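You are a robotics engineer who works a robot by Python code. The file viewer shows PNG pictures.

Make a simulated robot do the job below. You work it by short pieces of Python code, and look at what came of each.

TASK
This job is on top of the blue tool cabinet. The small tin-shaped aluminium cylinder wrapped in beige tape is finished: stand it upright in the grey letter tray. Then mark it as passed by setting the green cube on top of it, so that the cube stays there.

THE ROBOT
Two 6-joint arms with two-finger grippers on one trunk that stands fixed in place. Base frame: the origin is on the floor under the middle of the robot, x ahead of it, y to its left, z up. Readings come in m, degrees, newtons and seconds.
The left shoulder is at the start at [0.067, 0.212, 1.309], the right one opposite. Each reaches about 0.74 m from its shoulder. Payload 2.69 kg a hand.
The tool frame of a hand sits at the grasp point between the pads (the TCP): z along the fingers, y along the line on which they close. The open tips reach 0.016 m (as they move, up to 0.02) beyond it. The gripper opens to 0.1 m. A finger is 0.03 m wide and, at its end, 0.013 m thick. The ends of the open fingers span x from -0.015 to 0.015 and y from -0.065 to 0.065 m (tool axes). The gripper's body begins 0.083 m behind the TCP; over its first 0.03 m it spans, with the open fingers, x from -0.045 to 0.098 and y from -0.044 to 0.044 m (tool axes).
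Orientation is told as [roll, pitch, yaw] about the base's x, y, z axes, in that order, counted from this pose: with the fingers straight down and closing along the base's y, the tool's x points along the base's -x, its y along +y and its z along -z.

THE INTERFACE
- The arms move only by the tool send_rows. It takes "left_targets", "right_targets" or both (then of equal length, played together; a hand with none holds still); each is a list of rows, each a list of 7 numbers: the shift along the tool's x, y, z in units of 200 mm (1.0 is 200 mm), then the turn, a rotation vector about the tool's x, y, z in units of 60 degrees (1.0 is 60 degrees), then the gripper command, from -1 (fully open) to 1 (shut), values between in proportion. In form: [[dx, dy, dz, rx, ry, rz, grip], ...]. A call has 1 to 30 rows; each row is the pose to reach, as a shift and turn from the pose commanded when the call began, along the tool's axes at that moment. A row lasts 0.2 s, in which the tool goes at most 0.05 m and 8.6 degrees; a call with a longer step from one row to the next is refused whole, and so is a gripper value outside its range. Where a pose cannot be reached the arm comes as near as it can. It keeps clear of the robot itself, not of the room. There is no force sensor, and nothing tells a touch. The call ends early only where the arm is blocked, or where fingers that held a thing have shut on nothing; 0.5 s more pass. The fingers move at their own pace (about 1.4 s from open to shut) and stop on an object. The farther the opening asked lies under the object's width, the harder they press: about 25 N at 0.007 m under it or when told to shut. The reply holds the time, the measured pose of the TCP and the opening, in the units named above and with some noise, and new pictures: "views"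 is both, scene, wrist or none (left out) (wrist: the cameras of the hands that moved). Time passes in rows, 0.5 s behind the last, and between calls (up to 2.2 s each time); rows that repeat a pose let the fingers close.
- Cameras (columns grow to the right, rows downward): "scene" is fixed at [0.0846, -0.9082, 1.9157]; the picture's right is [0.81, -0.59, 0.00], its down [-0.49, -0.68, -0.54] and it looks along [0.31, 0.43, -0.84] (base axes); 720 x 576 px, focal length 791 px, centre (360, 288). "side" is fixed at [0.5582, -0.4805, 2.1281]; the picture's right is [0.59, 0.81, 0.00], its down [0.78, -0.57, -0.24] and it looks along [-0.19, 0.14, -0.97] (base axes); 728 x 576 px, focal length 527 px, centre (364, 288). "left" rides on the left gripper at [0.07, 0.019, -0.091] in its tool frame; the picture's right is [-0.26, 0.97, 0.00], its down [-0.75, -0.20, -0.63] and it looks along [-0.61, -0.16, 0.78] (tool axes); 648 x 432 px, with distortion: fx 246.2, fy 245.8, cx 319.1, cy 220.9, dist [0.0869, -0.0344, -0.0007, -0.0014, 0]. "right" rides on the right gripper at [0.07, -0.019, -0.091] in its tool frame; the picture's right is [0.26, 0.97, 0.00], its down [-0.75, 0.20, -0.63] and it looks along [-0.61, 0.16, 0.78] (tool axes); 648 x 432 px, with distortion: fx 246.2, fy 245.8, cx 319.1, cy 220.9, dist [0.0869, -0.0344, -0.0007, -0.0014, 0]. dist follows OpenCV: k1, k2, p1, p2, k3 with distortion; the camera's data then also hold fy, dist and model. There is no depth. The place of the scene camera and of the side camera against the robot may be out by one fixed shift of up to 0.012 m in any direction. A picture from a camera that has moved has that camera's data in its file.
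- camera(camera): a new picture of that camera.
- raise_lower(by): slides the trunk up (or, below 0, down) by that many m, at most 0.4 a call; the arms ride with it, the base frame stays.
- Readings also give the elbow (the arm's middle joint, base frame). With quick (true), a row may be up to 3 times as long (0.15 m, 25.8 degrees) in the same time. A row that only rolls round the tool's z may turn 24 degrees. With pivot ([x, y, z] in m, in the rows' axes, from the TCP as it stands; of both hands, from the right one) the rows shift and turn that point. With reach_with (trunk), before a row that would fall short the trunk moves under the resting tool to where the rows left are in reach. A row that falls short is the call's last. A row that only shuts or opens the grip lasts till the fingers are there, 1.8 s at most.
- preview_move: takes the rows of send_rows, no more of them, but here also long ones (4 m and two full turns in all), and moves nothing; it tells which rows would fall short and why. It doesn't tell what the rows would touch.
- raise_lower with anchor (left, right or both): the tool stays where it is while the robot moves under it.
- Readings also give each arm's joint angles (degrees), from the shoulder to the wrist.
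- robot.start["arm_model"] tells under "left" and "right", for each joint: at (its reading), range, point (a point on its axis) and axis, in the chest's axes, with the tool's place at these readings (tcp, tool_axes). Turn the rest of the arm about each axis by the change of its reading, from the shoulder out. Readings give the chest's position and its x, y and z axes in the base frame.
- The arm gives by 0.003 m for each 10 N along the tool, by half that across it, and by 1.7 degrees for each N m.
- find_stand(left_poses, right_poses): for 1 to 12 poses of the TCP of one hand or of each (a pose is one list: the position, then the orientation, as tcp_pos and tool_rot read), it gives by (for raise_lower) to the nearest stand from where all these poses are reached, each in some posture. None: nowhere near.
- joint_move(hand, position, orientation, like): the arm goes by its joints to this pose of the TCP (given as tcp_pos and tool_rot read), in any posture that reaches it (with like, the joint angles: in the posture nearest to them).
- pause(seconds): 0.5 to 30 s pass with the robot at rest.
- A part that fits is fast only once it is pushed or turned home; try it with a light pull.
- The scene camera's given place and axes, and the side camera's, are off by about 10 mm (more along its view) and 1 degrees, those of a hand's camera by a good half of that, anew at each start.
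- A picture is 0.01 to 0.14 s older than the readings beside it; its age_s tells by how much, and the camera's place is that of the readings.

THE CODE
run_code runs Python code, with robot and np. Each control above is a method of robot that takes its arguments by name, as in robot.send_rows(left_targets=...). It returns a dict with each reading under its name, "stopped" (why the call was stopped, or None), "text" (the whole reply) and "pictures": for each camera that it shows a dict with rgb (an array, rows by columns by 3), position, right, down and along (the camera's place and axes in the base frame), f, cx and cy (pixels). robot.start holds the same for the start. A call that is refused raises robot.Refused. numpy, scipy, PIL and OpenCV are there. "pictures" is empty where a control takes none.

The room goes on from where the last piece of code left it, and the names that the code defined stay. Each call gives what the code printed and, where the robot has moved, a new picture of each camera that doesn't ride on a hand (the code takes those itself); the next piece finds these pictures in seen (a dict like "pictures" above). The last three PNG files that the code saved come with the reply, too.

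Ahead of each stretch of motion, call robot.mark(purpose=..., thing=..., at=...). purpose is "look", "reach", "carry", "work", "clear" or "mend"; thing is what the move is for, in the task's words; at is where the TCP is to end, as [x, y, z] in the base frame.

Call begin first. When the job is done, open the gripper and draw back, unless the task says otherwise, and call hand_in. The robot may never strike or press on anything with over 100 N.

Request:
begin()

```text
The code runs in /workdir/runs/start0.
time_s: 0.0
left_tcp_pos: [0.2719, 0.2864, 1.1769]
left_tool_rot: [0.0, 0.1, -0.3]
left_finger_gap: 0.1
left_joint angles: [-9.3, 133.8, 0.0, 130.4, -59.1, 55.7, -148.7]
left_elbow: [0.1181, 0.4188, 1.5011]
right_tcp_pos: [0.257, -0.2805, 1.3011]
right_tool_rot: [0.0, 0.0, -0.1]
right_finger_gap: 0.1002
right_joint angles: [18.1, 132.2, 0.0, 121.0, -44.5, 85.3, -152.3]
right_elbow: [0.0631, -0.425, 1.5069]
trunk travel left (down, up): [-0.867, 0.073]
chest position: [0.0002, 0.0006, 1.3099]
chest axes: [[1.0, 0.0002, -0.0001], [-0.0002, 1.0, 0.0], [0.0001, 0.0, 1.0]]
at 0 s; pictures: scene, side
```

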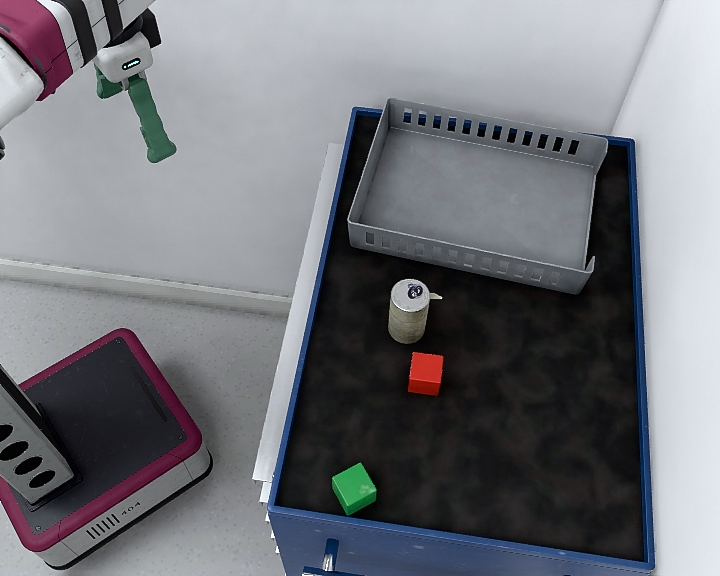

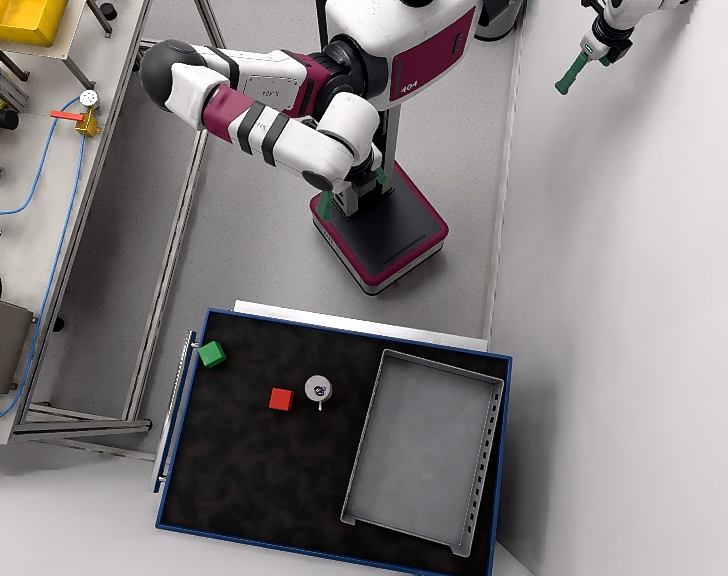

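```python
from PIL import Image
import cv2
P=robot.start['pictures']
for k,v in P.items():
    print(k,{a:b for a,b in v.items() if a!='rgb'})
print(robot.start['arm_model'])
def crop(im,box,s,name):
    Image.fromarray(im).crop(box).resize(((box[2]-box[0])*s,(box[3]-box[1])*s),Image.BICUBIC).save(name)
crop(P['scene']['rgb'],(370,260,470,410),8,'a.png')
crop(P['side']['rgb'],(255,355,355,425),10,'b.png')
```

```text
scene {'position': array([ 0.0846, -0.9082,  1.9157]), 'right': array([ 0.8099, -0.5865,  0.    ]), 'down': array([-0.4949, -0.6835, -0.5366]), 'along': array([ 0.3147,  0.4346, -0.8438]), 'f': 791.3, 'cx': 360.0, 'cy': 288.0, 'age_s': 0.045}
right {'position': array([ 0.1865, -0.3003,  1.3917]), 'right': array([-0.259 ,  0.9658,  0.0017]), 'down': array([0.7494, 0.1999, 0.6312]), 'along': array([ 0.6093,  0.1647, -0.7756]), 'f': 246.2, 'cx': 319.1, 'cy': 220.9, 'fy': 245.8, 'dist': array([ 0.0869, -0.0344, -0.0007, -0.0014,  0.    ]), 'model': 'radial', 'age_s': 0.043}
left {'position': array([0.2003, 0.3051, 1.2687]), 'right': array([ 0.2626,  0.9649, -0.0024]), 'down': array([ 0.7501, -0.2026,  0.6296]), 'along': array([ 0.6069, -0.1671, -0.777 ]), 'f': 246.2, 'cx': 319.1, 'cy': 220.9, 'fy': 245.8, 'dist': array([ 0.0869, -0.0344, -0.0007, -0.0014,  0.    ]), 'model': 'radial', 'age_s': 0.05}
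side {'position': array([ 0.5582, -0.4805,  2.1281]), 'right': array([0.5899, 0.8075, 0.    ]), 'down': array([ 0.7845, -0.5731, -0.2368]), 'along': array([-0.1912,  0.1397, -0.9716]), 'f': 526.7, 'cx': 364.0, 'cy': 288.0, 'age_s': 0.022}
{'left': {'at': [-9.26, 133.84, 0.0, 130.36, -59.1, 55.73, -148.72], 'range': [[-66.0, 170.0], [-23.0, 147.0], [0.0, 0.0], [2.0, 144.0], [-164.0, 164.0], [-115.0, 115.0], [-172.0, 172.0]], 'point': [[0.0699, 0.148, 0.0001], [0.0669, 0.2122, 0.0003], [0.0731, 0.2746, 0.0596], [0.1148, 0.4215, 0.1937], [0.187, 0.4049, 0.163], [0.2702, 0.2873, 0.0731], [0.2702, 0.2872, 0.0181]], 'axis': [[0.0, -0.9553, -0.2955], [0.987, 0.0476, -0.1537], [0.0, 0.0, 0.0], [-0.1438, 0.6892, -0.7101], [-0.7053, 0.432, 0.5621], [0.5218, 0.8531, -0.0009], [-0.0005, 0.0013, 1.0]], 'slides': [False, False, False, False, False, False, False], 'tcp': [0.2703, 0.287, -0.1319], 'tool_axes': [[-1.0, 0.003, -0.0005], [0.003, 1.0, -0.0013], [0.0005, -0.0013, -1.0]]}, 'right': {'at': [18.06, 132.19, 0.0, 120.99, -44.46, 85.26, -152.33], 'range': [[-66.0, 170.0], [-23.0, 147.0], [0.0, 0.0], [2.0, 144.0], [-164.0, 164.0], [-115.0, 115.0], [-172.0, 172.0]], 'point': [[0.0699, -0.148, 0.0001], [0.0758, -0.212, 0.001], [0.0645, -0.2764, 0.0572], [0.0643, -0.4244, 0.1966], [0.1411, -0.4058, 0.21], [0.2559, -0.2813, 0.197], [0.256, -0.2813, 0.142]], 'axis': [[0.0, -0.9553, 0.2955], [-0.9507, -0.0916, -0.2963], [0.0, 0.0, 0.0], [-0.281, 0.6584, 0.6983], [0.8825, 0.4632, -0.0816], [-0.4647, 0.8855, 0.0002], [0.0009, 0.0007, -1.0]], 'slides': [False, False, False, False, False, False, False], 'tcp': [0.2561, -0.2811, -0.008], 'tool_axes': [[-1.0, -0.0003, -0.0009], [-0.0003, 1.0, 0.0007], [0.0009, 0.0007, -1.0]]}}
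at 0 s; pictures: a.png, b.png
```

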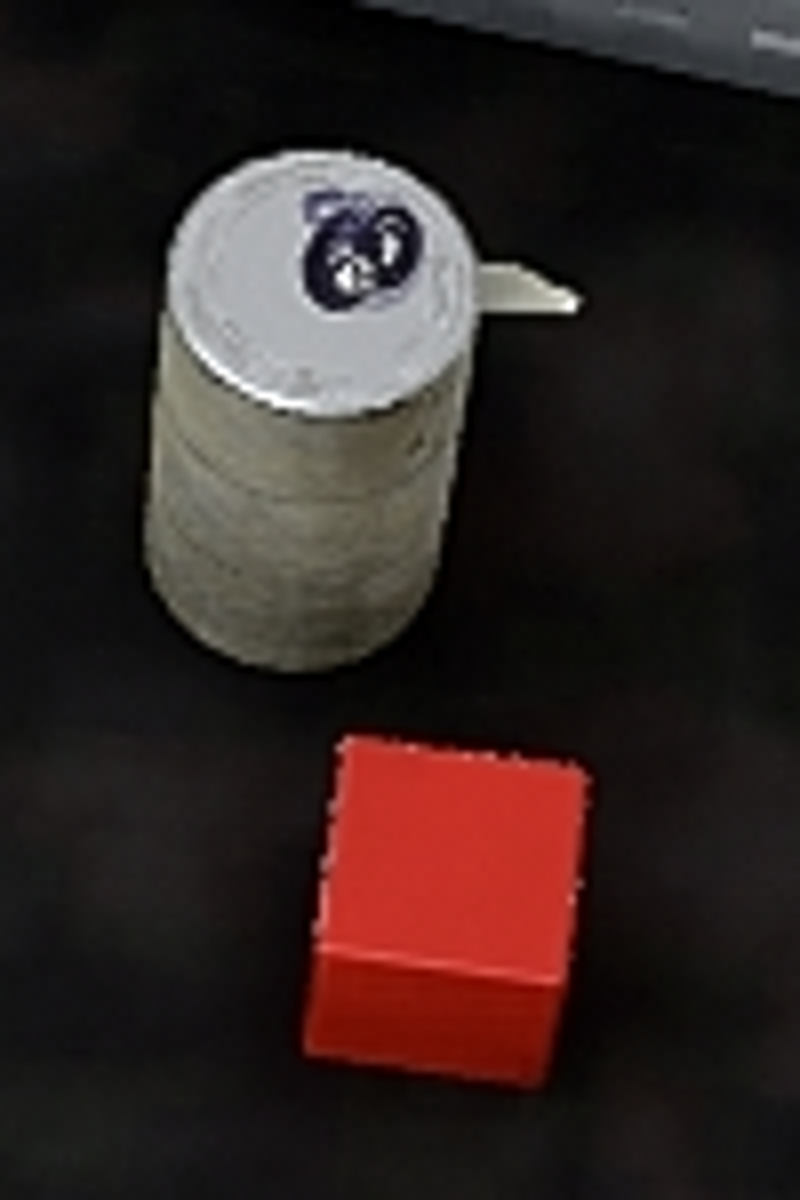

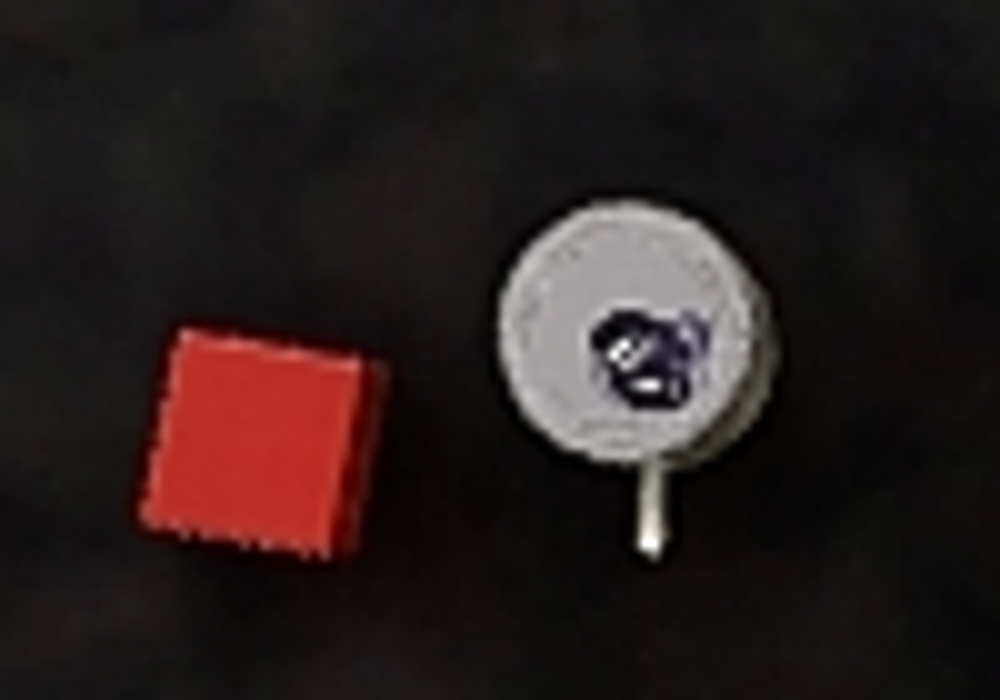

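```python
def ray(c,u,v):
    if 'dist' in c:
        K=np.array([[c['f'],0,c['cx']],[0,c['fy'],c['cy']],[0,0,1]])
        x,y=cv2.undistortPoints(np.array([[[u,v]]],float),K,np.array(c['dist'],float))[0,0]
    else:
        x=(u-c['cx'])/c['f'];y=(v-c['cy'])/c['f']
    d=np.array(c['along'])+x*np.array(c['right'])+y*np.array(c['down'])
    return np.array(c['position']),d/np.linalg.norm(d)
def tri(*rs):
    A=np.zeros((3,3));b=np.zeros(3)
    for o,d in rs:
        M=np.eye(3)-np.outer(d,d);A+=M;b+=M@o
    p=np.linalg.solve(A,b)
    return p,[float(np.linalg.norm(np.cross(p-o,d))) for o,d in rs]
def onz(c,u,v,z):
    o,d=ray(c,u,v);return o+d*(z-o[2])/d[2]
def proj(c,p):
    p=np.atleast_2d(p)-c['position']
    q=np.stack([p@c['right'],p@c['down'],p@c['along']],1)
    K=np.array([[c['f'],0,c['cx']],[0,c.get('fy',c['f']),c['cy']],[0,0,1]])
    return cv2.projectPoints(q,np.zeros(3),np.zeros(3),K,np.array(c.get('dist',np.zeros(5)),float))[0][:,0]
np.set_printoptions(precision=4,suppress=True)
S,D=P['scene'],P['side']
pairs={'cyl top':((370+322/8,260+282/8),(255+62.8,355+33.2)),
'tab':((370+578/8,260+303/8),(255+65,355+55)),
'red FL':((370+343/8,260+737/8),(255+36,355+35.5)),
'red FR':((370+588/8,260+768/8),(255+33,355+55.5)),
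'red NR':((370+565/8,260+983/8),(255+14,355+52.3)),
'red NL':((370+318/8,260+945/8),(255+18,355+32.7)),
'green':((353,483),(210,353)),
'cab NL':((270,507),(208,310)),
'cab FL':((353,108),(512,356)),
'cab NR':((654,567),(156,527)),
'tray NL':((348,219),(384,350)),
'tray FL':((388,98),(503,380)),
}
for k,(a,b) in pairs.items():
    print(k,*tri(ray(S,*a),ray(D,*b)))
crop(S['rgb'],(320,70,650,320),4,'a.png')
crop(D['rgb'],(320,330,530,576),4,'b.png')
Image.fromarray(P['right']['rgb']).resize((1296,864),Image.BICUBIC).save('c.png')
```

```text
cyl top [ 0.4548 -0.5179  1.0577] [0.006838098980983757, 0.006838098980983807]
tab [ 0.4915 -0.5393  1.0448] [0.006888370589196999, 0.006888370589197048]
red FL [ 0.4224 -0.5676  1.0152] [0.0061589000442110195, 0.00615890004421098]
red FR [ 0.4517 -0.595   1.0139] [0.006823785848603369, 0.0068237858486034034]
red NR [ 0.4237 -0.6229  1.0163] [0.0065548730966886095, 0.006554873096688801]
red NL [ 0.3959 -0.5947  1.0165] [0.005917998754591027, 0.005917998754590924]
green [ 0.2587 -0.6623  1.0182] [0.004998818449959336, 0.004998818449959012]
cab NL [ 0.1679 -0.6204  0.9894] [0.004897246152060394, 0.004897246152060396]
cab FL [ 0.6396 -0.1366  0.9717] [0.008681019461365215, 0.008681019461365295]
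cab NR [ 0.4825 -0.9353  0.9956] [0.007129557820646004, 0.007129557820646256]
tray NL [ 0.4691 -0.3628  1.0416] [0.00830292644025874, 0.008302926440258799]
tray FL [ 0.6618 -0.2006  1.0317] [0.008927960384728212, 0.008927960384728179]
at 0 s; pictures: a.png, b.png, c.png
```

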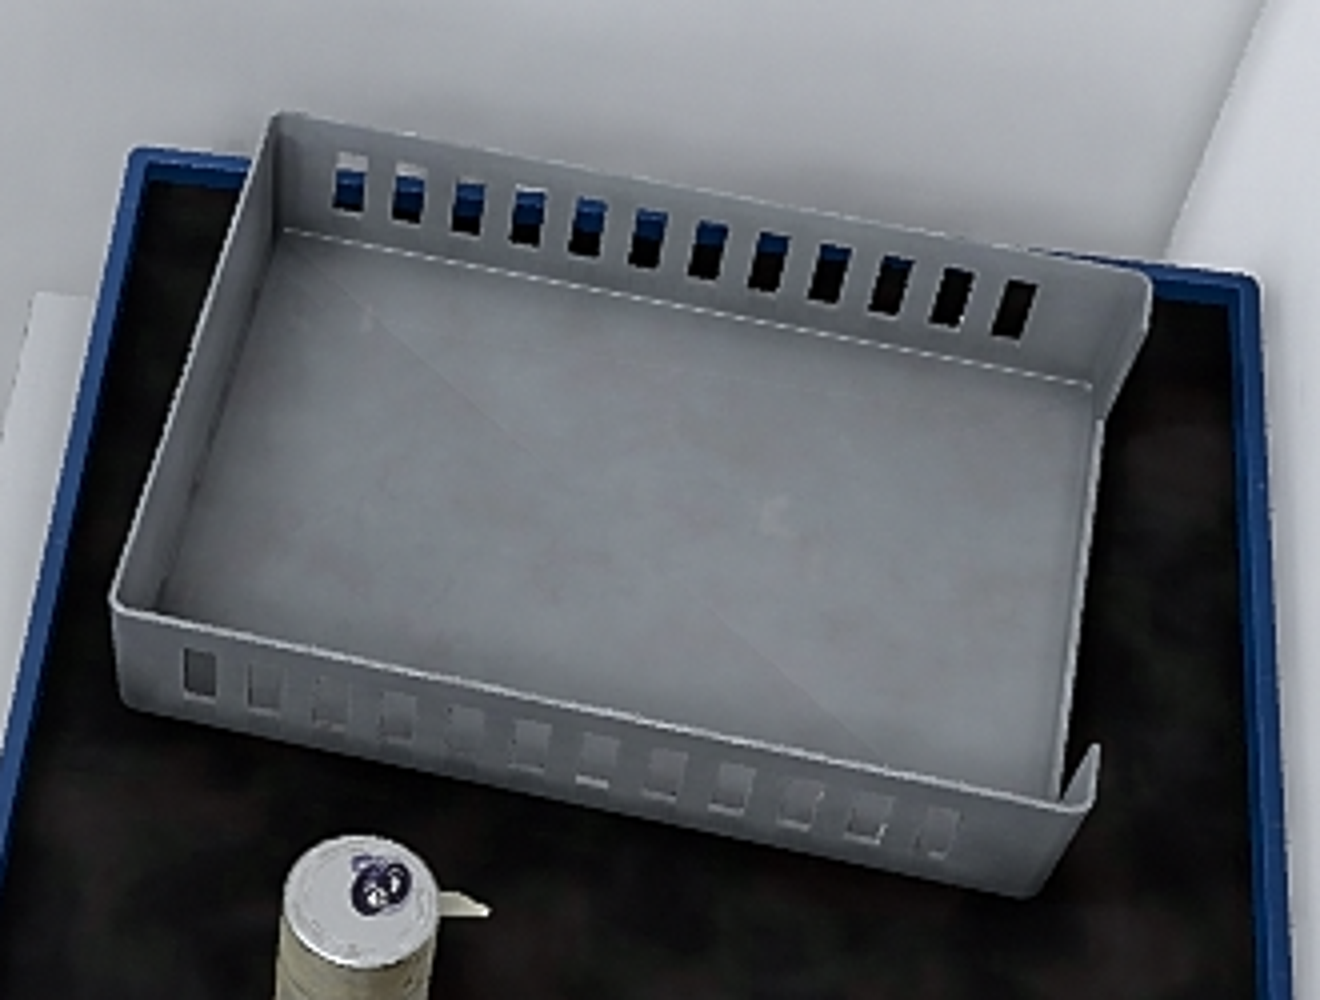

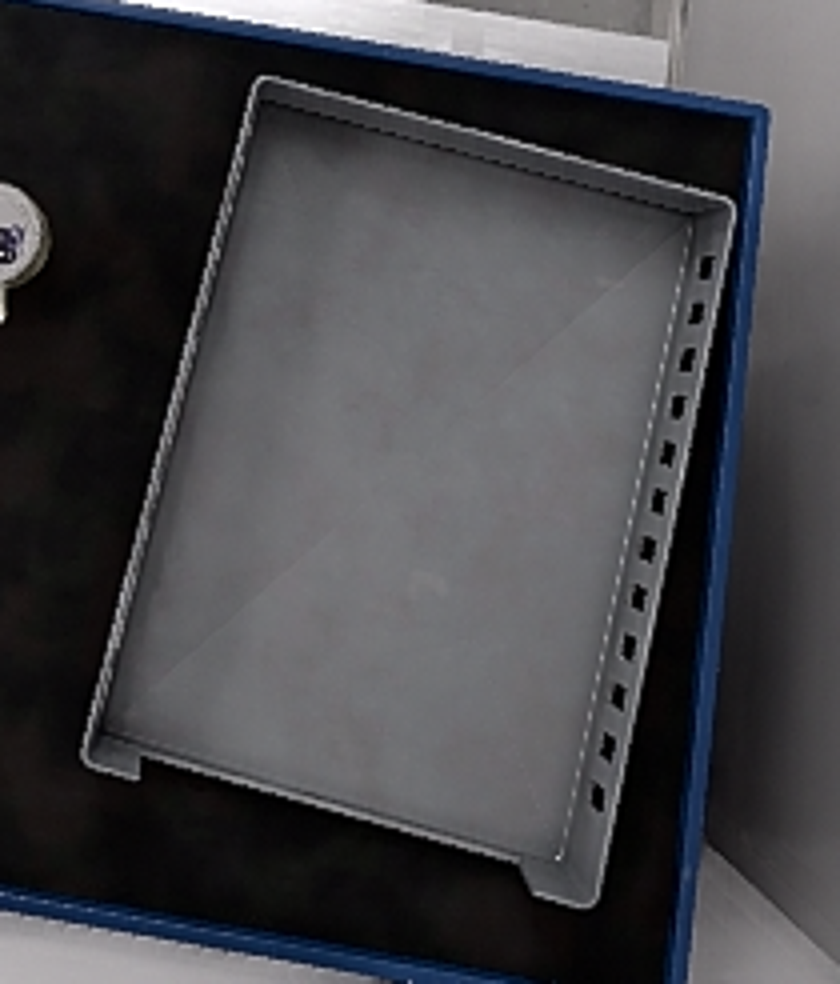

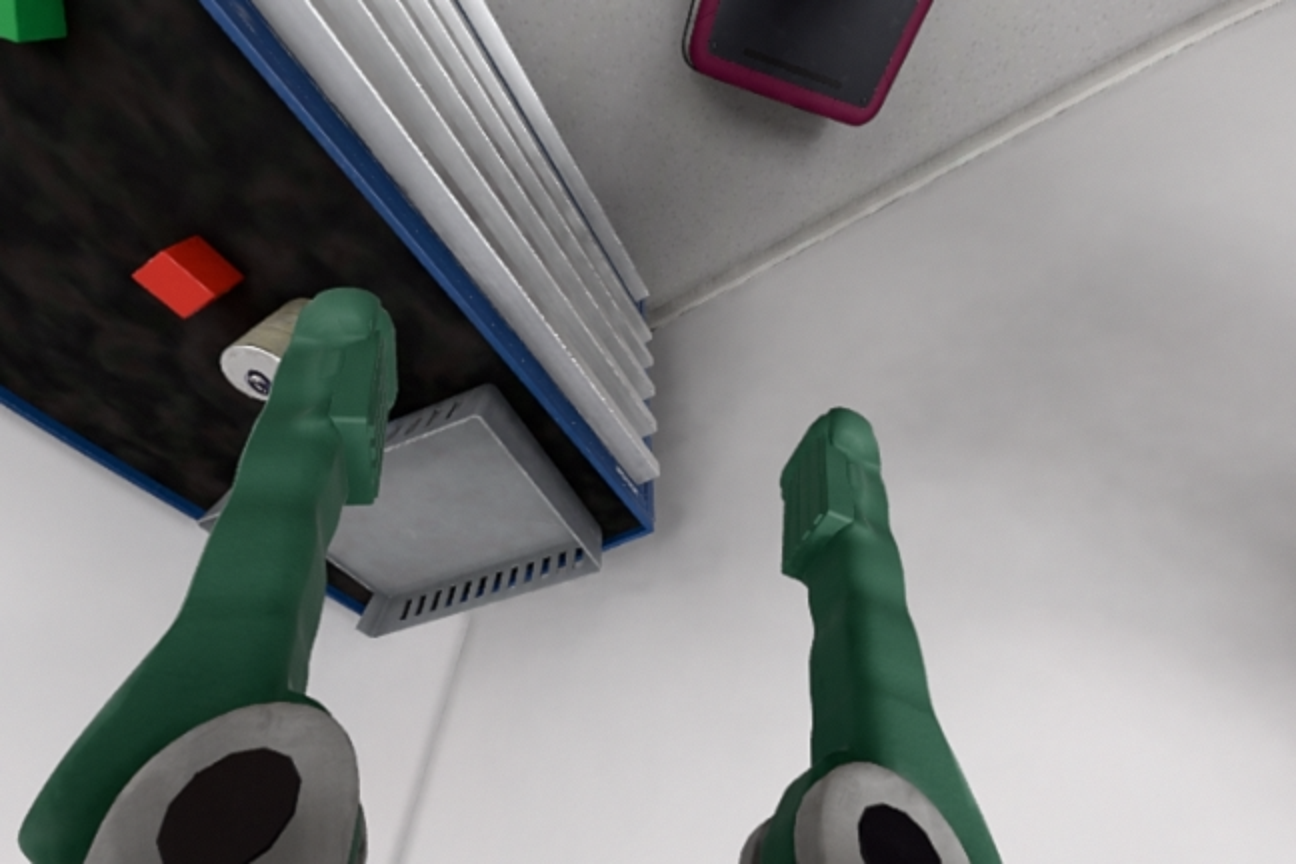

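```python
def avg(cam,n=6):
    ps=[robot.camera(camera=cam)['pictures'][cam] for i in range(n)]
    c=dict(ps[-1]); c['rgb']=np.clip(np.mean([p['rgb'].astype(float) for p in ps],0),0,255).astype(np.uint8)
    for k in ['position','right','down','along']:
        c[k]=np.mean([p[k] for p in ps],0)
    return c
S=avg('scene');D=avg('side');R0=avg('right')
from PIL import ImageDraw
def gcrop(im,box,s,step=10,gamma=1.0):
    a=(255*(im/255.)**gamma).astype(np.uint8)
    I=Image.fromarray(a).crop(box).resize(((box[2]-box[0])*s,(box[3]-box[1])*s),Image.BICUBIC)
    d=ImageDraw.Draw(I)
    for x in range(-(-box[0]//step)*step,box[2],step):
        X=(x-box[0]+.5)*s; d.line([(X,0),(X,8)],fill='yellow'); d.text((X+2,8),str(x),fill='yellow')
    for y in range(-(-box[1]//step)*step,box[3],step):
        Y=(y-box[1]+.5)*s; d.line([(0,Y),(8,Y)],fill='yellow'); d.text((10,Y-4),str(y),fill='yellow')
    return I
def hcat(ims,name):
    W=sum(i.width for i in ims);H=max(i.height for i in ims)
    O=Image.new('RGB',(W,H));x=0
    for i in ims: O.paste(i,(x,0));x+=i.width
    O.save(name)
hcat([gcrop(S['rgb'],(325,455,385,525),10),gcrop(D['rgb'],(185,325,245,385),10)],'a.png')
hcat([gcrop(R0['rgb'],(0,0,180,210),6,gamma=.8)],'b.png')
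hcat([gcrop(R0['rgb'],(160,180,340,330),7,gamma=.8)],'c.png')
```

```text
at 0 s; pictures: a.png, b.png, c.png
```

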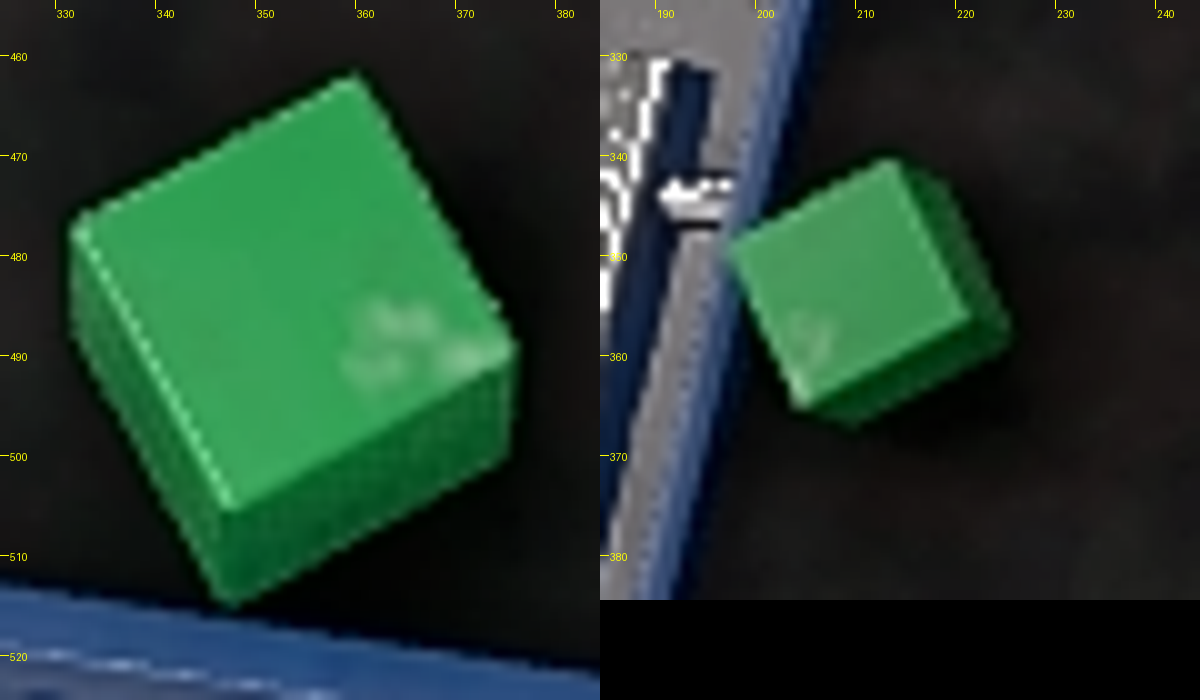

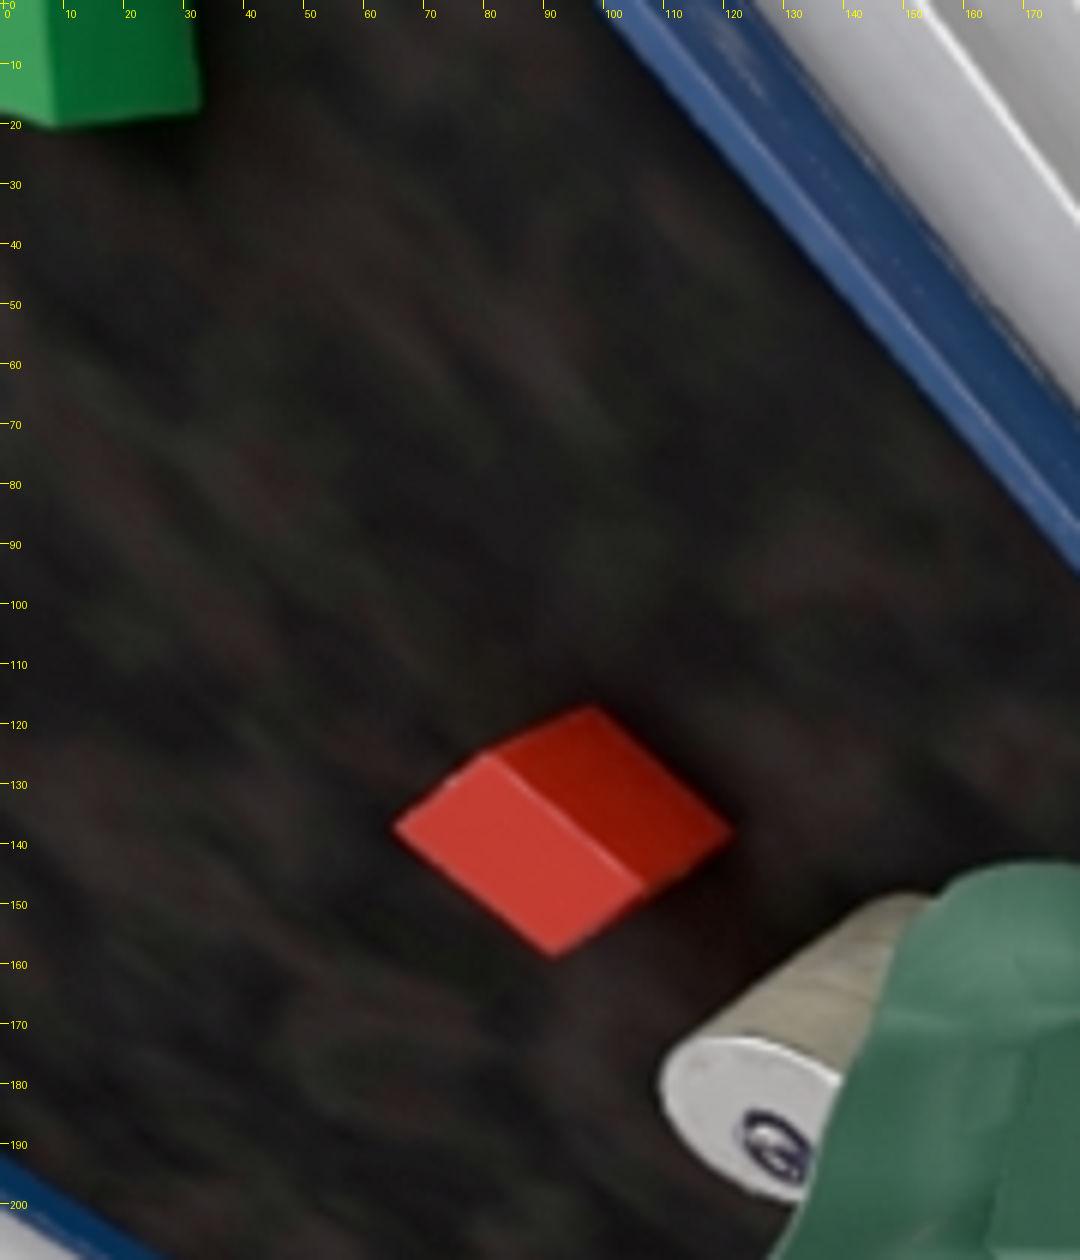

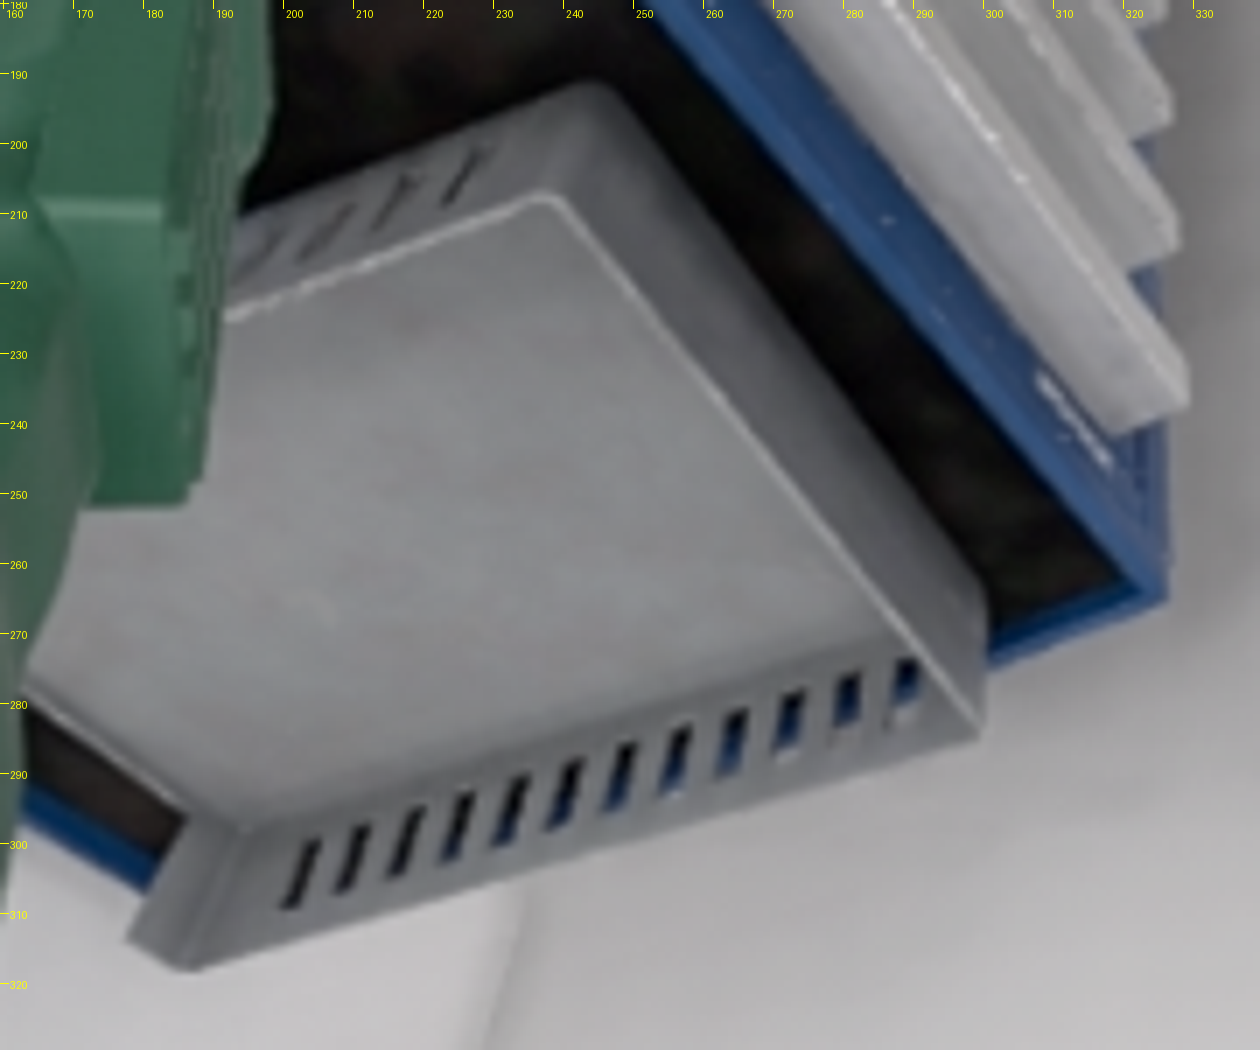

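```python
from scipy.optimize import least_squares
from scipy.spatial.transform import Rotation as Rot
def corr(c,e):
    # e: rotation (rad) and shift (m) in the camera's own axes
    M=np.stack([c['right'],c['down'],c['along']],1)
    U,_,Vt=np.linalg.svd(M);M=U@Vt
    M2=M@Rot.from_rotvec(e[:3]).as_matrix()
    o=dict(c);o['position']=np.array(c['position'])+M@e[3:]
    o['right'],o['down'],o['along']=M2.T
    return o
CAM={'S':(S,'eS'),'D':(D,'eD'),'R0':(R0,'eR')}
def cp(box,s,*xy): return (box[0]+xy[0]/s-.5,box[1]+xy[1]/s-.5)
OBS=[]
def add(cam,box,s,d,sig=0.6):
    for k,v in d.items(): OBS.append((cam,k,cp(box,s,*v),sig))
add('S',(325,455),10,{'g0t':(355,70),'g1t':(520,345),'g2t':(230,510),'g3t':(68,223),'g2b':(230,612),'g1b':(510,455),'g3b':(70,335)})
add('D',(185,325),10,{'g0t':(370,315),'g1t':(200,412),'g2t':(125,240),'g3t':(295,155),'g0b':(415,340),'g1b':(250,430),'g3b':(345,183)})
add('R0',(0,0),6,{'g0t':(53,128),'g0b':(202,110),'r0t':(645,885),'r1t':(553,960),'r2t':(390,827),'r3t':(490,750),'r3b':(595,701),'r0b':(737,830),'mark':(775,1147)})
add('S',(370,260),8,{'r0t':(343,735),'r1t':(590,768),'r2t':(565,983),'r3t':(316,945),'r3b':(303,1052),'r2b':(543,1088),'ctop':(322,282),'tab':(578,303),'mark':(363,260)})
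add('D',(255,355),10,{'r0t':(362,355),'r1t':(330,557),'r2t':(138,523),'r3t':(178,325),'ctop':(628,332),'tab':(650,550),'mark':(640,362)})
add('S',(320,70),4,{'T0':(113,603),'T1':(278,113),'T2':(1150,277),'T3':(1085,810),'K1':(131,148),'K2':(1258,273),'F1':(283,230),'F2':(1092,385)},1.0)
add('D',(320,330),4,{'T0':(260,78),'T1':(735,203),'T2':(595,906),'T3':(84,763),'K1':(772,105),'F1':(692,218),'F2':(558,860)},1.0)
add('R0',(160,180),7,{'T0':(545,197),'T1':(982,735),'T2':(187,970),'K1':(1169,600)},1.0)
hcat([gcrop(S['rgb'],(255,485,305,535),8),gcrop(D['rgb'],(185,290,235,340),8),gcrop(S['rgb'],(620,526,670,576),8),gcrop(D['rgb'],(135,500,185,550),8)],'a.png')
X0={'eS':np.zeros(6),'eD':np.zeros(6),'eR':np.zeros(6),'zt':[.975],'g':[.2587,-.6623,0.7,.04],'r':[.423,-.595,1.57,.04],'c':[.455,-.518,.08,.026],'tab':[.49,-.54,1.045],'mark':[.46,-.52],
 'T0':[.469,-.363],'T1':[.66,-.2],'T2':[.88,-.45],'T3':[.69,-.62],'zT':[1.04],'K0':[.168,-.62],'K1':[.64,-.137],'K2':[.95,-.45],'K3':[.48,-.935],'zK':[.985],'F1':[.66,-.2],'F2':[.88,-.45],'zF':[.98]}
def unpack(x):
    o={};i=0
    for k,v in X0.items(): o[k]=x[i:i+len(v)];i+=len(v)
    return o
def point(X,k):
    if k[0] in 'gr' and k[1].isdigit():
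        x,y,a,s=X[k[0]];a=a-int(k[1])*np.pi/2
        return np.array([x+s/2**.5*np.cos(a),y+s/2**.5*np.sin(a),X['zt'][0]+(s if k[2]=='t' else 0)])
    if k=='ctop': return np.array([*X['c'][:2],X['zt'][0]+X['c'][2]])
    if k=='mark': return np.array([*X['mark'],X['zt'][0]+X['c'][2]])
    if k[0] in 'TKF': return np.array([*X[k],X['z'+k[0]][0]])
    return np.array(X[k])
EXTRA=[]
def res(x):
    X=unpack(x);C={k:corr(c,X[e]) for k,(c,e) in CAM.items()}
    r=[(proj(C[c],point(X,k))[0]-uv)/sg for c,k,uv,sg in OBS]
    r+=[X['eS']/np.array([.012]*3+[.01,.01,.014]),X['eD']/np.array([.012]*3+[.01,.01,.014]),X['eR']/np.array([.007]*3+[.004,.004,.005])]
    r+=[(x-np.concatenate([np.array(v,float) for v in X0.values()]))/2]
    for f in EXTRA: r.append(f(X,C))
    return np.concatenate(r)
def solve():
    global X,C
    s=least_squares(res,np.concatenate([np.array(v,float) for v in X0.values()]),x_scale=.01,loss='soft_l1',f_scale=2)
    X=unpack(s.x);C={k:corr(c,X[e]) for k,(c,e) in CAM.items()}
    sd=unpack(np.sqrt(np.diag(np.linalg.inv(s.jac.T@s.jac))))
    for k in X: print(k,X[k],sd[k])
    print('cost',s.cost,len(s.fun))
    for i,(c,k,uv,sg) in enumerate(OBS):
        if np.abs(s.fun[2*i:2*i+2]).max()>2: print('bad',c,k,s.fun[2*i:2*i+2]*sg)
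solve()
```

```text
eS [-0.0014  0.0143  0.0063  0.0042  0.0048 -0.0041] [0.005  0.0055 0.0056 0.0064 0.0064 0.01  ]
eD [-0.0028  0.0005 -0.0031 -0.001   0.0066  0.0136] [0.0068 0.0058 0.006  0.0067 0.0074 0.0107]
eR [ 0.0001  0.0026 -0.0017  0.0017  0.0007 -0.0018] [0.0041 0.0057 0.0052 0.0039 0.0038 0.0047]
zt [0.9657] [0.0088]
g [ 0.2671 -0.671   0.6598  0.0393] [0.0047 0.006  0.0109 0.0006]
r [ 0.4328 -0.6031  1.5653  0.0396] [0.0056 0.0055 0.0103 0.0006]
c [ 0.4633 -0.5267  0.087   0.026 ] [0.0058 0.005  0.0018 2.    ]
tab [ 0.5007 -0.5479  1.0373] [0.0062 0.0052 0.0082]
mark [ 0.4708 -0.5277] [0.0059 0.005 ]
T0 [ 0.479  -0.3701] [0.0061 0.0047]
T1 [ 0.6724 -0.2136] [0.0085 0.0058]
T2 [ 0.886  -0.4758] [0.0111 0.0059]
T3 [ 0.6922 -0.6334] [0.0085 0.0062]
zT [1.0305] [0.0082]
K0 [ 0.168 -0.62 ] [2. 2.]
K1 [ 0.6483 -0.1511] [0.0086 0.0065]
K2 [ 0.9718 -0.4739] [0.0132 0.0065]
K3 [ 0.48  -0.935] [2. 2.]
zK [0.9764] [0.0095]
F1 [ 0.6701 -0.2239] [0.0086 0.0061]
F2 [ 0.8749 -0.4764] [0.0112 0.006 ]
zF [0.9765] [0.0095]
cost 11.294048630711961 193
at 0 s; pictures: a.png
```

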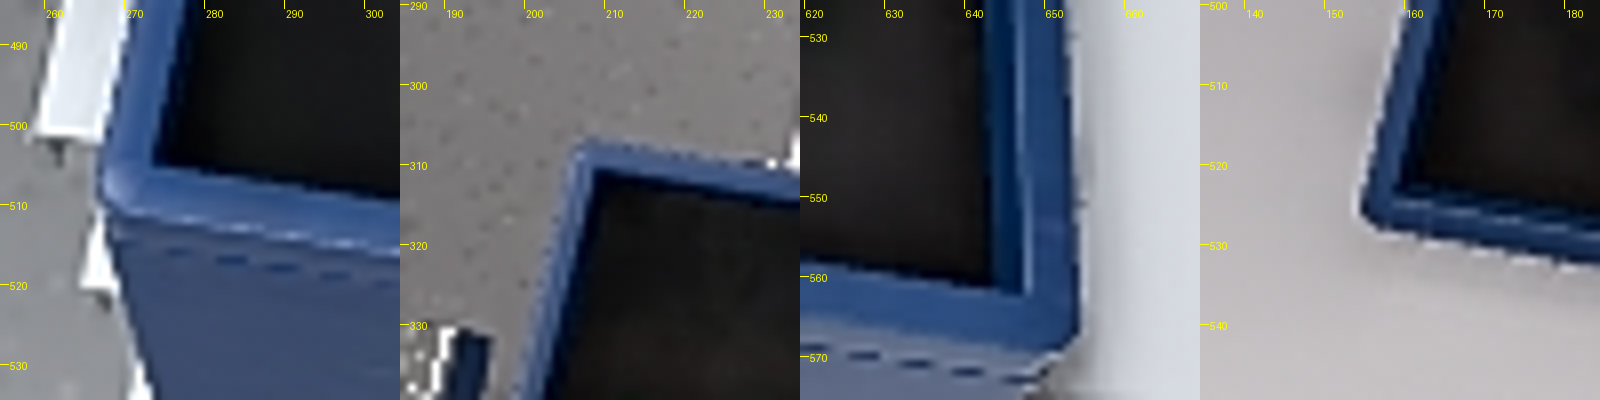

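```python
add('S',(255,485),8,{'K0':(100,207)},1.0);add('D',(185,290),8,{'K0':(175,138)},1.0)
add('S',(620,526),8,{'K3':(280,352)},1.5);add('D',(135,500),8,{'K3':(154,228)},1.5)
solve()
RREF=np.diag([-1.,1,-1])
def RR(rpy): return Rot.from_euler('xyz',rpy,degrees=True).as_matrix()@RREF
rs=[robot.camera(camera='side') for i in range(6)]
print(rs[0].keys())
print(rs[0]['text'])
print(robot.find_stand(right_poses=[[.463,-.527,1.033,0,-25,-25],[.426,-.506,1.121,0,-25,-25],[.463,-.527,1.14,0,-25,-25],[.613,-.38,1.14,0,-25,-20],[.613,-.38,1.035,0,-25,-20],[.267,-.671,.995,0,-25,-7],[.267,-.671,1.1,0,-25,-7],[.613,-.38,1.09,0,-25,-12]])['text'])
```

```text
eS [-0.0023  0.0144  0.0064  0.0041  0.0039 -0.0044] [0.0047 0.0053 0.0056 0.0064 0.0062 0.01  ]
eD [-0.0025  0.0005 -0.003  -0.0012  0.007   0.0135] [0.0064 0.0058 0.0059 0.0067 0.0072 0.0106]
eR [ 0.0003  0.0024 -0.002   0.0017  0.0006 -0.0017] [0.0041 0.0057 0.0052 0.0039 0.0038 0.0047]
zt [0.9657] [0.0088]
g [ 0.2669 -0.6712  0.6595  0.0393] [0.0047 0.006  0.0109 0.0006]
r [ 0.4327 -0.6032  1.5654  0.0396] [0.0056 0.0055 0.0103 0.0006]
c [ 0.4632 -0.5268  0.087   0.026 ] [0.0058 0.005  0.0018 2.    ]
tab [ 0.5006 -0.5481  1.0373] [0.0062 0.0052 0.0081]
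mark [ 0.4707 -0.5279] [0.0058 0.0049]
T0 [ 0.4789 -0.3703] [0.0061 0.0046]
T1 [ 0.6723 -0.2138] [0.0084 0.0057]
T2 [ 0.886 -0.476] [0.011  0.0058]
T3 [ 0.6922 -0.6336] [0.0084 0.0062]
zT [1.0304] [0.0081]
K0 [ 0.1698 -0.6281] [0.0048 0.0058]
K1 [ 0.6486 -0.1509] [0.0084 0.0064]
K2 [ 0.9725 -0.4738] [0.0128 0.0065]
K3 [ 0.4914 -0.9517] [0.0069 0.0094]
zK [0.9754] [0.009]
F1 [ 0.67  -0.224] [0.0086 0.006 ]
F2 [ 0.8748 -0.4766] [0.0111 0.006 ]
zF [0.9762] [0.0095]
cost 11.485447713492974 201
dict_keys(['stopped', 'text', 'taken', 'pictures'])
taken
by: None
at 0 s; pictures: scene, side
```

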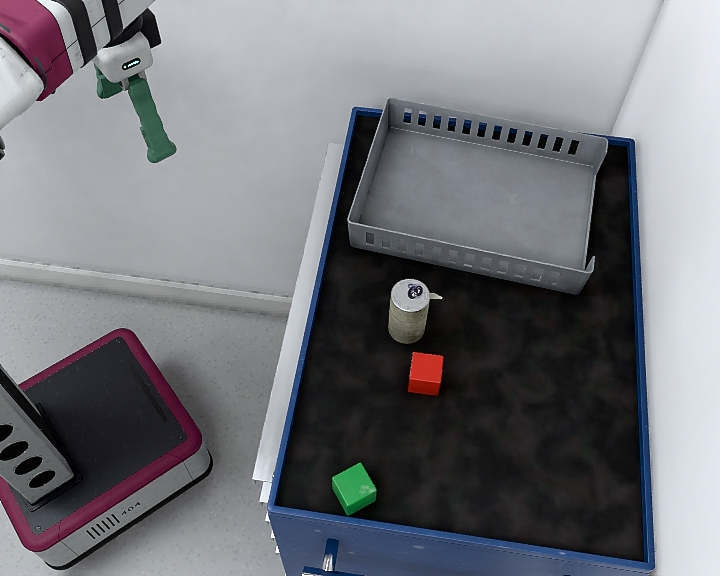

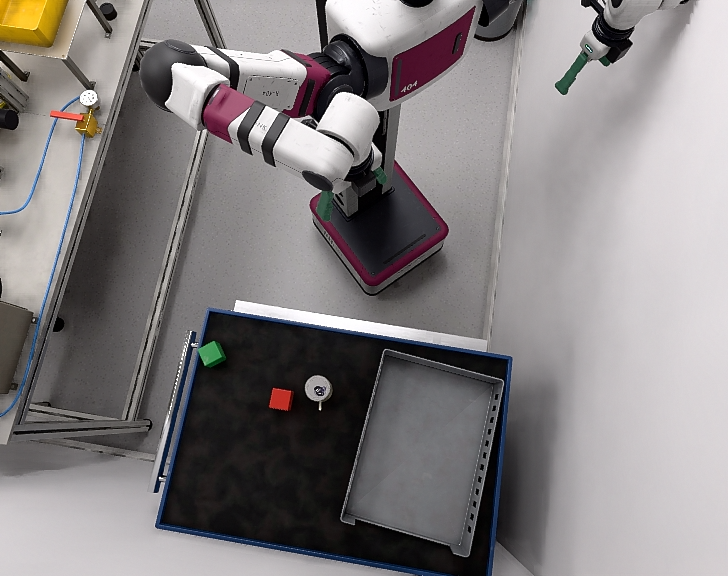

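```python
for p in [[.463,-.527,1.033,0,-25,-25],[.426,-.506,1.121,0,-25,-25],[.463,-.527,1.14,0,-25,-25],[.613,-.38,1.14,0,-25,-20],[.613,-.38,1.035,0,-25,-20],[.267,-.671,.995,0,-25,-7],[.267,-.671,1.1,0,-25,-7],[.613,-.38,1.09,0,-25,-12],[.267,-.671,.995,0,-25,-97],[.595,-.38,1.035,0,-25,-20],[.595,-.38,1.035,0,-30,-20]]:
    print(p,robot.find_stand(right_poses=[p])['text'])
cmd={'p':np.array(robot.start['right_tcp_pos']),'R':RR(robot.start['right_tool_rot']),'g':-1.}
def row(p,R,g,c=None):
    c=c or cmd
    return [*(c['R'].T@(np.array(p)-c['p'])/.2),*(Rot.from_matrix(c['R'].T@R).as_rotvec(degrees=True)/60),float(g)]
def prev(poses):
    print(robot.preview_move(right_targets=[[float(a) for a in row(p[:3],RR(p[3:]),-1)] for p in poses])['text'])
prev([[.426,-.506,1.121,0,-25,-25],[.463,-.527,1.033,0,-25,-25],[.463,-.527,1.14,0,-25,-25],[.613,-.38,1.14,0,-25,-20],[.613,-.38,1.035,0,-25,-20],[.57,-.37,1.13,0,-25,-20],[.267,-.671,1.1,0,-25,-7],[.267,-.671,.995,0,-25,-7],[.267,-.671,1.1,0,-25,-7],[.613,-.38,1.12,0,-25,-12]])
```

```text
[0.463, -0.527, 1.033, 0, -25, -25] by: 0.0
[0.426, -0.506, 1.121, 0, -25, -25] by: 0.0
[0.463, -0.527, 1.14, 0, -25, -25] by: 0.0
[0.613, -0.38, 1.14, 0, -25, -20] by: 0.0
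[0.613, -0.38, 1.035, 0, -25, -20] by: -0.1
[0.267, -0.671, 0.995, 0, -25, -7] by: 0.0
[0.267, -0.671, 1.1, 0, -25, -7] by: None
[0.613, -0.38, 1.09, 0, -25, -12] by: 0.0
[0.267, -0.671, 0.995, 0, -25, -97] by: -0.1
[0.595, -0.38, 1.035, 0, -25, -20] by: -0.1
[0.595, -0.38, 1.035, 0, -30, -20] by: -0.1
right hand would fall short: row 1, 7, 8, 9, 10 (row 1: the arm can't take that pose from this posture; short by 0.246 m and 26.0 degrees; another posture of the arm reaches the last pose; with reach_with the robot looks for a place from which the rows are in reach)
at 0 s; pictures: scene, side
```

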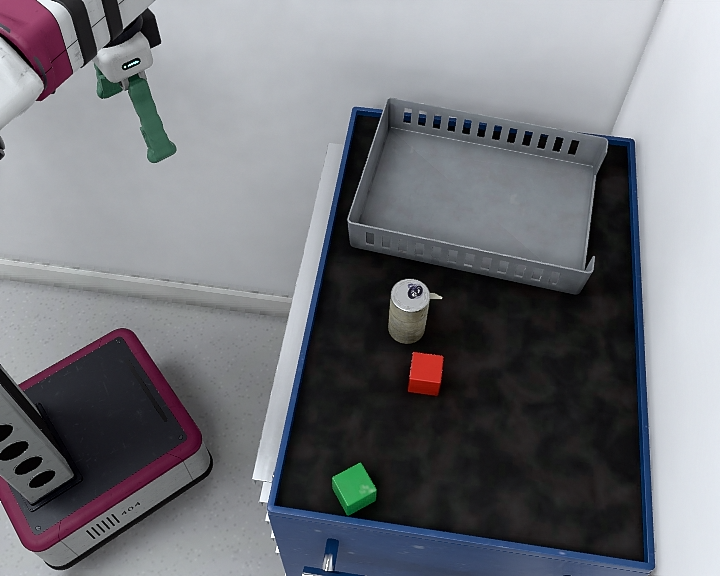

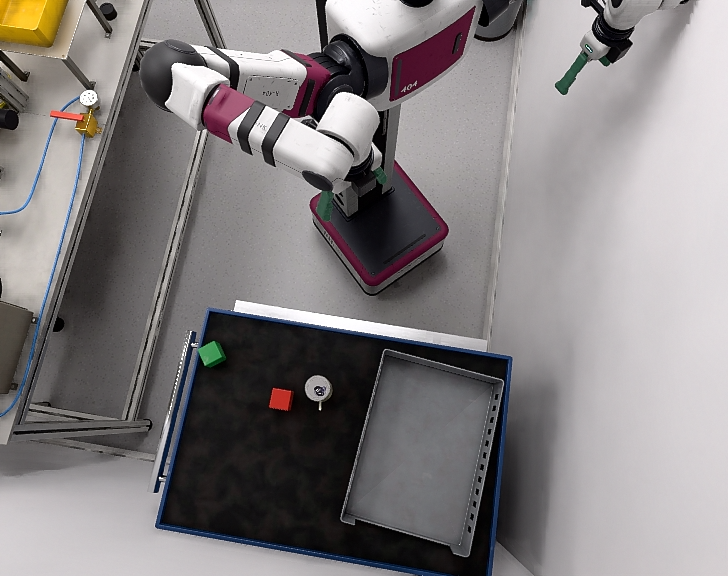

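```python
AM=robot.start['arm_model']['right']
IDX=[0,1,3,4,5,6]
def fk(q,chest=1.31,full=False):
    Rm=np.eye(3);t=np.zeros(3);pts=[]
    for qi,i in zip(q,IDX):
        a=np.array(AM['axis'][i]);a/=np.linalg.norm(a);p=np.array(AM['point'][i])
        pts.append(Rm@p+t+[0,0,chest])
        Ri=Rot.from_rotvec(a*np.radians(qi-AM['at'][i])).as_matrix()
        t=Rm@(p-Ri@p)+t;Rm=Rm@Ri
    o=(Rm@AM['tcp']+t+[0,0,chest],Rm@np.array(AM['tool_axes']).T)
    return (*o,pts) if full else o
q0=np.array([AM['at'][i] for i in IDX]);LIM=np.array([AM['range'][i] for i in IDX])
def ik(p,R,q,chest=1.31):
    def f(q):
        a,b=fk(q,chest);return np.r_[(a-p)*5,Rot.from_matrix(b@R.T).as_rotvec()]
    s=least_squares(f,q,x_scale=30);return s.x,np.linalg.norm(s.fun)/5
def track(poses,q=q0,chest=1.31,start=None,n=6,verbose=False):
    a=np.array(start if start is not None else [.257,-.2805,1.301,0,0,0])
    for b in poses:
        b=np.array(b,float);qs=[];es=[]
        for t in np.linspace(0,1,n+1)[1:]:
            m=a+(b-a)*t;q,e=ik(m[:3],RR(m[3:]),q,chest);qs.append(q);es.append(e)
            if verbose: print('   ',q.round(0))
        qs=np.array(qs)
        print(b,q.round(0),'err %.3f'%max(es),'margin',np.minimum(qs-LIM[:,0],LIM[:,1]-qs).min(0).round(0))
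        a=b
np.set_printoptions(linewidth=200)
track([[.426,-.506,1.121,0,-25,-25]],verbose=True)
track([[.426,-.506,1.121,0,-25,-25],[.463,-.527,1.033,0,-25,-25],[.463,-.527,1.14,0,-25,-25],[.613,-.38,1.14,0,-25,-20],[.613,-.38,1.035,0,-25,-20],[.57,-.37,1.13,0,-25,-20],[.267,-.671,1.1,0,-25,-7],[.267,-.671,.995,0,-25,-7],[.267,-.671,1.1,0,-25,-7],[.613,-.38,1.12,0,-25,-12],[.267,-.671,1.1,0,-25,-97],[.267,-.671,.995,0,-25,-97]])
```

```text
[  19.  118.  118.  -59.   90. -145.]
    [  19.  106.  114.  -73.   95. -143.]
    [   8.  108.  108.  -78.   84. -147.]
    [  -2.  109.  102.  -80.   71. -151.]
    [   1.   97.   96.  -93.   72. -151.]
    [   7.   86.   88. -105.   74. -154.]
[  0.426  -0.506   1.121   0.    -25.    -25.   ] [   7.   86.   88. -105.   74. -154.] err 0.010 margin [64. 29. 26. 59. 20. 18.]
[  0.426  -0.506   1.121   0.    -25.    -25.   ] [   7.   86.   88. -105.   74. -154.] err 0.010 margin [64. 29. 26. 59. 20. 18.]
[  0.463  -0.527   1.033   0.    -25.    -25.   ] [  14.   67.   73. -121.   72. -166.] err 0.000 margin [74. 65. 58. 43. 40.  6.]
[  0.463  -0.527   1.14    0.    -25.    -25.   ] [  21.   78.   76. -113.   83. -164.] err 0.000 margin [81. 69. 68. 44. 32.  7.]
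[  0.613  -0.38    1.14    0.    -25.    -20.   ] [  54.   44.   60. -150.   95. -167.] err 0.000 margin [94. 67. 58. 14. 18.  5.]
[  0.613  -0.38    1.035   0.    -25.    -20.   ] [  45.   38.   56. -153.   81. -168.] err 0.000 margin [111.  61.  54.  11.  22.   4.]
[  0.57  -0.37   1.13   0.   -25.   -20.  ] [  45.   47.   77. -145.  101. -160.] err 0.000 margin [110.  63.  58.  12.  14.   5.]
[  0.267  -0.671   1.1     0.    -25.     -7.   ] [ -57.  102.   57.  -12.   48. -251.] err 0.019 margin [  9.  41.  55.  34.  19. -79.]
[  0.267  -0.671   0.995   0.    -25.     -7.   ] [ -25.   78.   48.  -57.   51. -240.] err 0.004 margin [  7.  45.  46. 107.  64. -81.]
[  0.267  -0.671   1.1     0.    -25.     -7.   ] [ -57.  102.   57.  -12.   48. -251.] err 0.011 margin [  7.  45.  49. 111.  65. -81.]
[  0.613  -0.38    1.12    0.    -25.    -12.   ] [  52.   44.   59. -146.   91. -175.] err 0.013 margin [ 23.  43.  57.  18.  24. -56.]
[  0.267  -0.671   1.1     0.    -25.    -97.   ] [ -32.  107.   68.  -87.   60. -104.] err 0.000 margin [34. 40. 60. 23. 19. 13.]
[  0.267  -0.671   0.995   0.    -25.    -97.   ] [ -10.   80.   64. -119.   69. -105.] err 0.000 margin [43. 48. 62. 45. 46. 67.]
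at 0 s; pictures: none, as the robot has not moved
```

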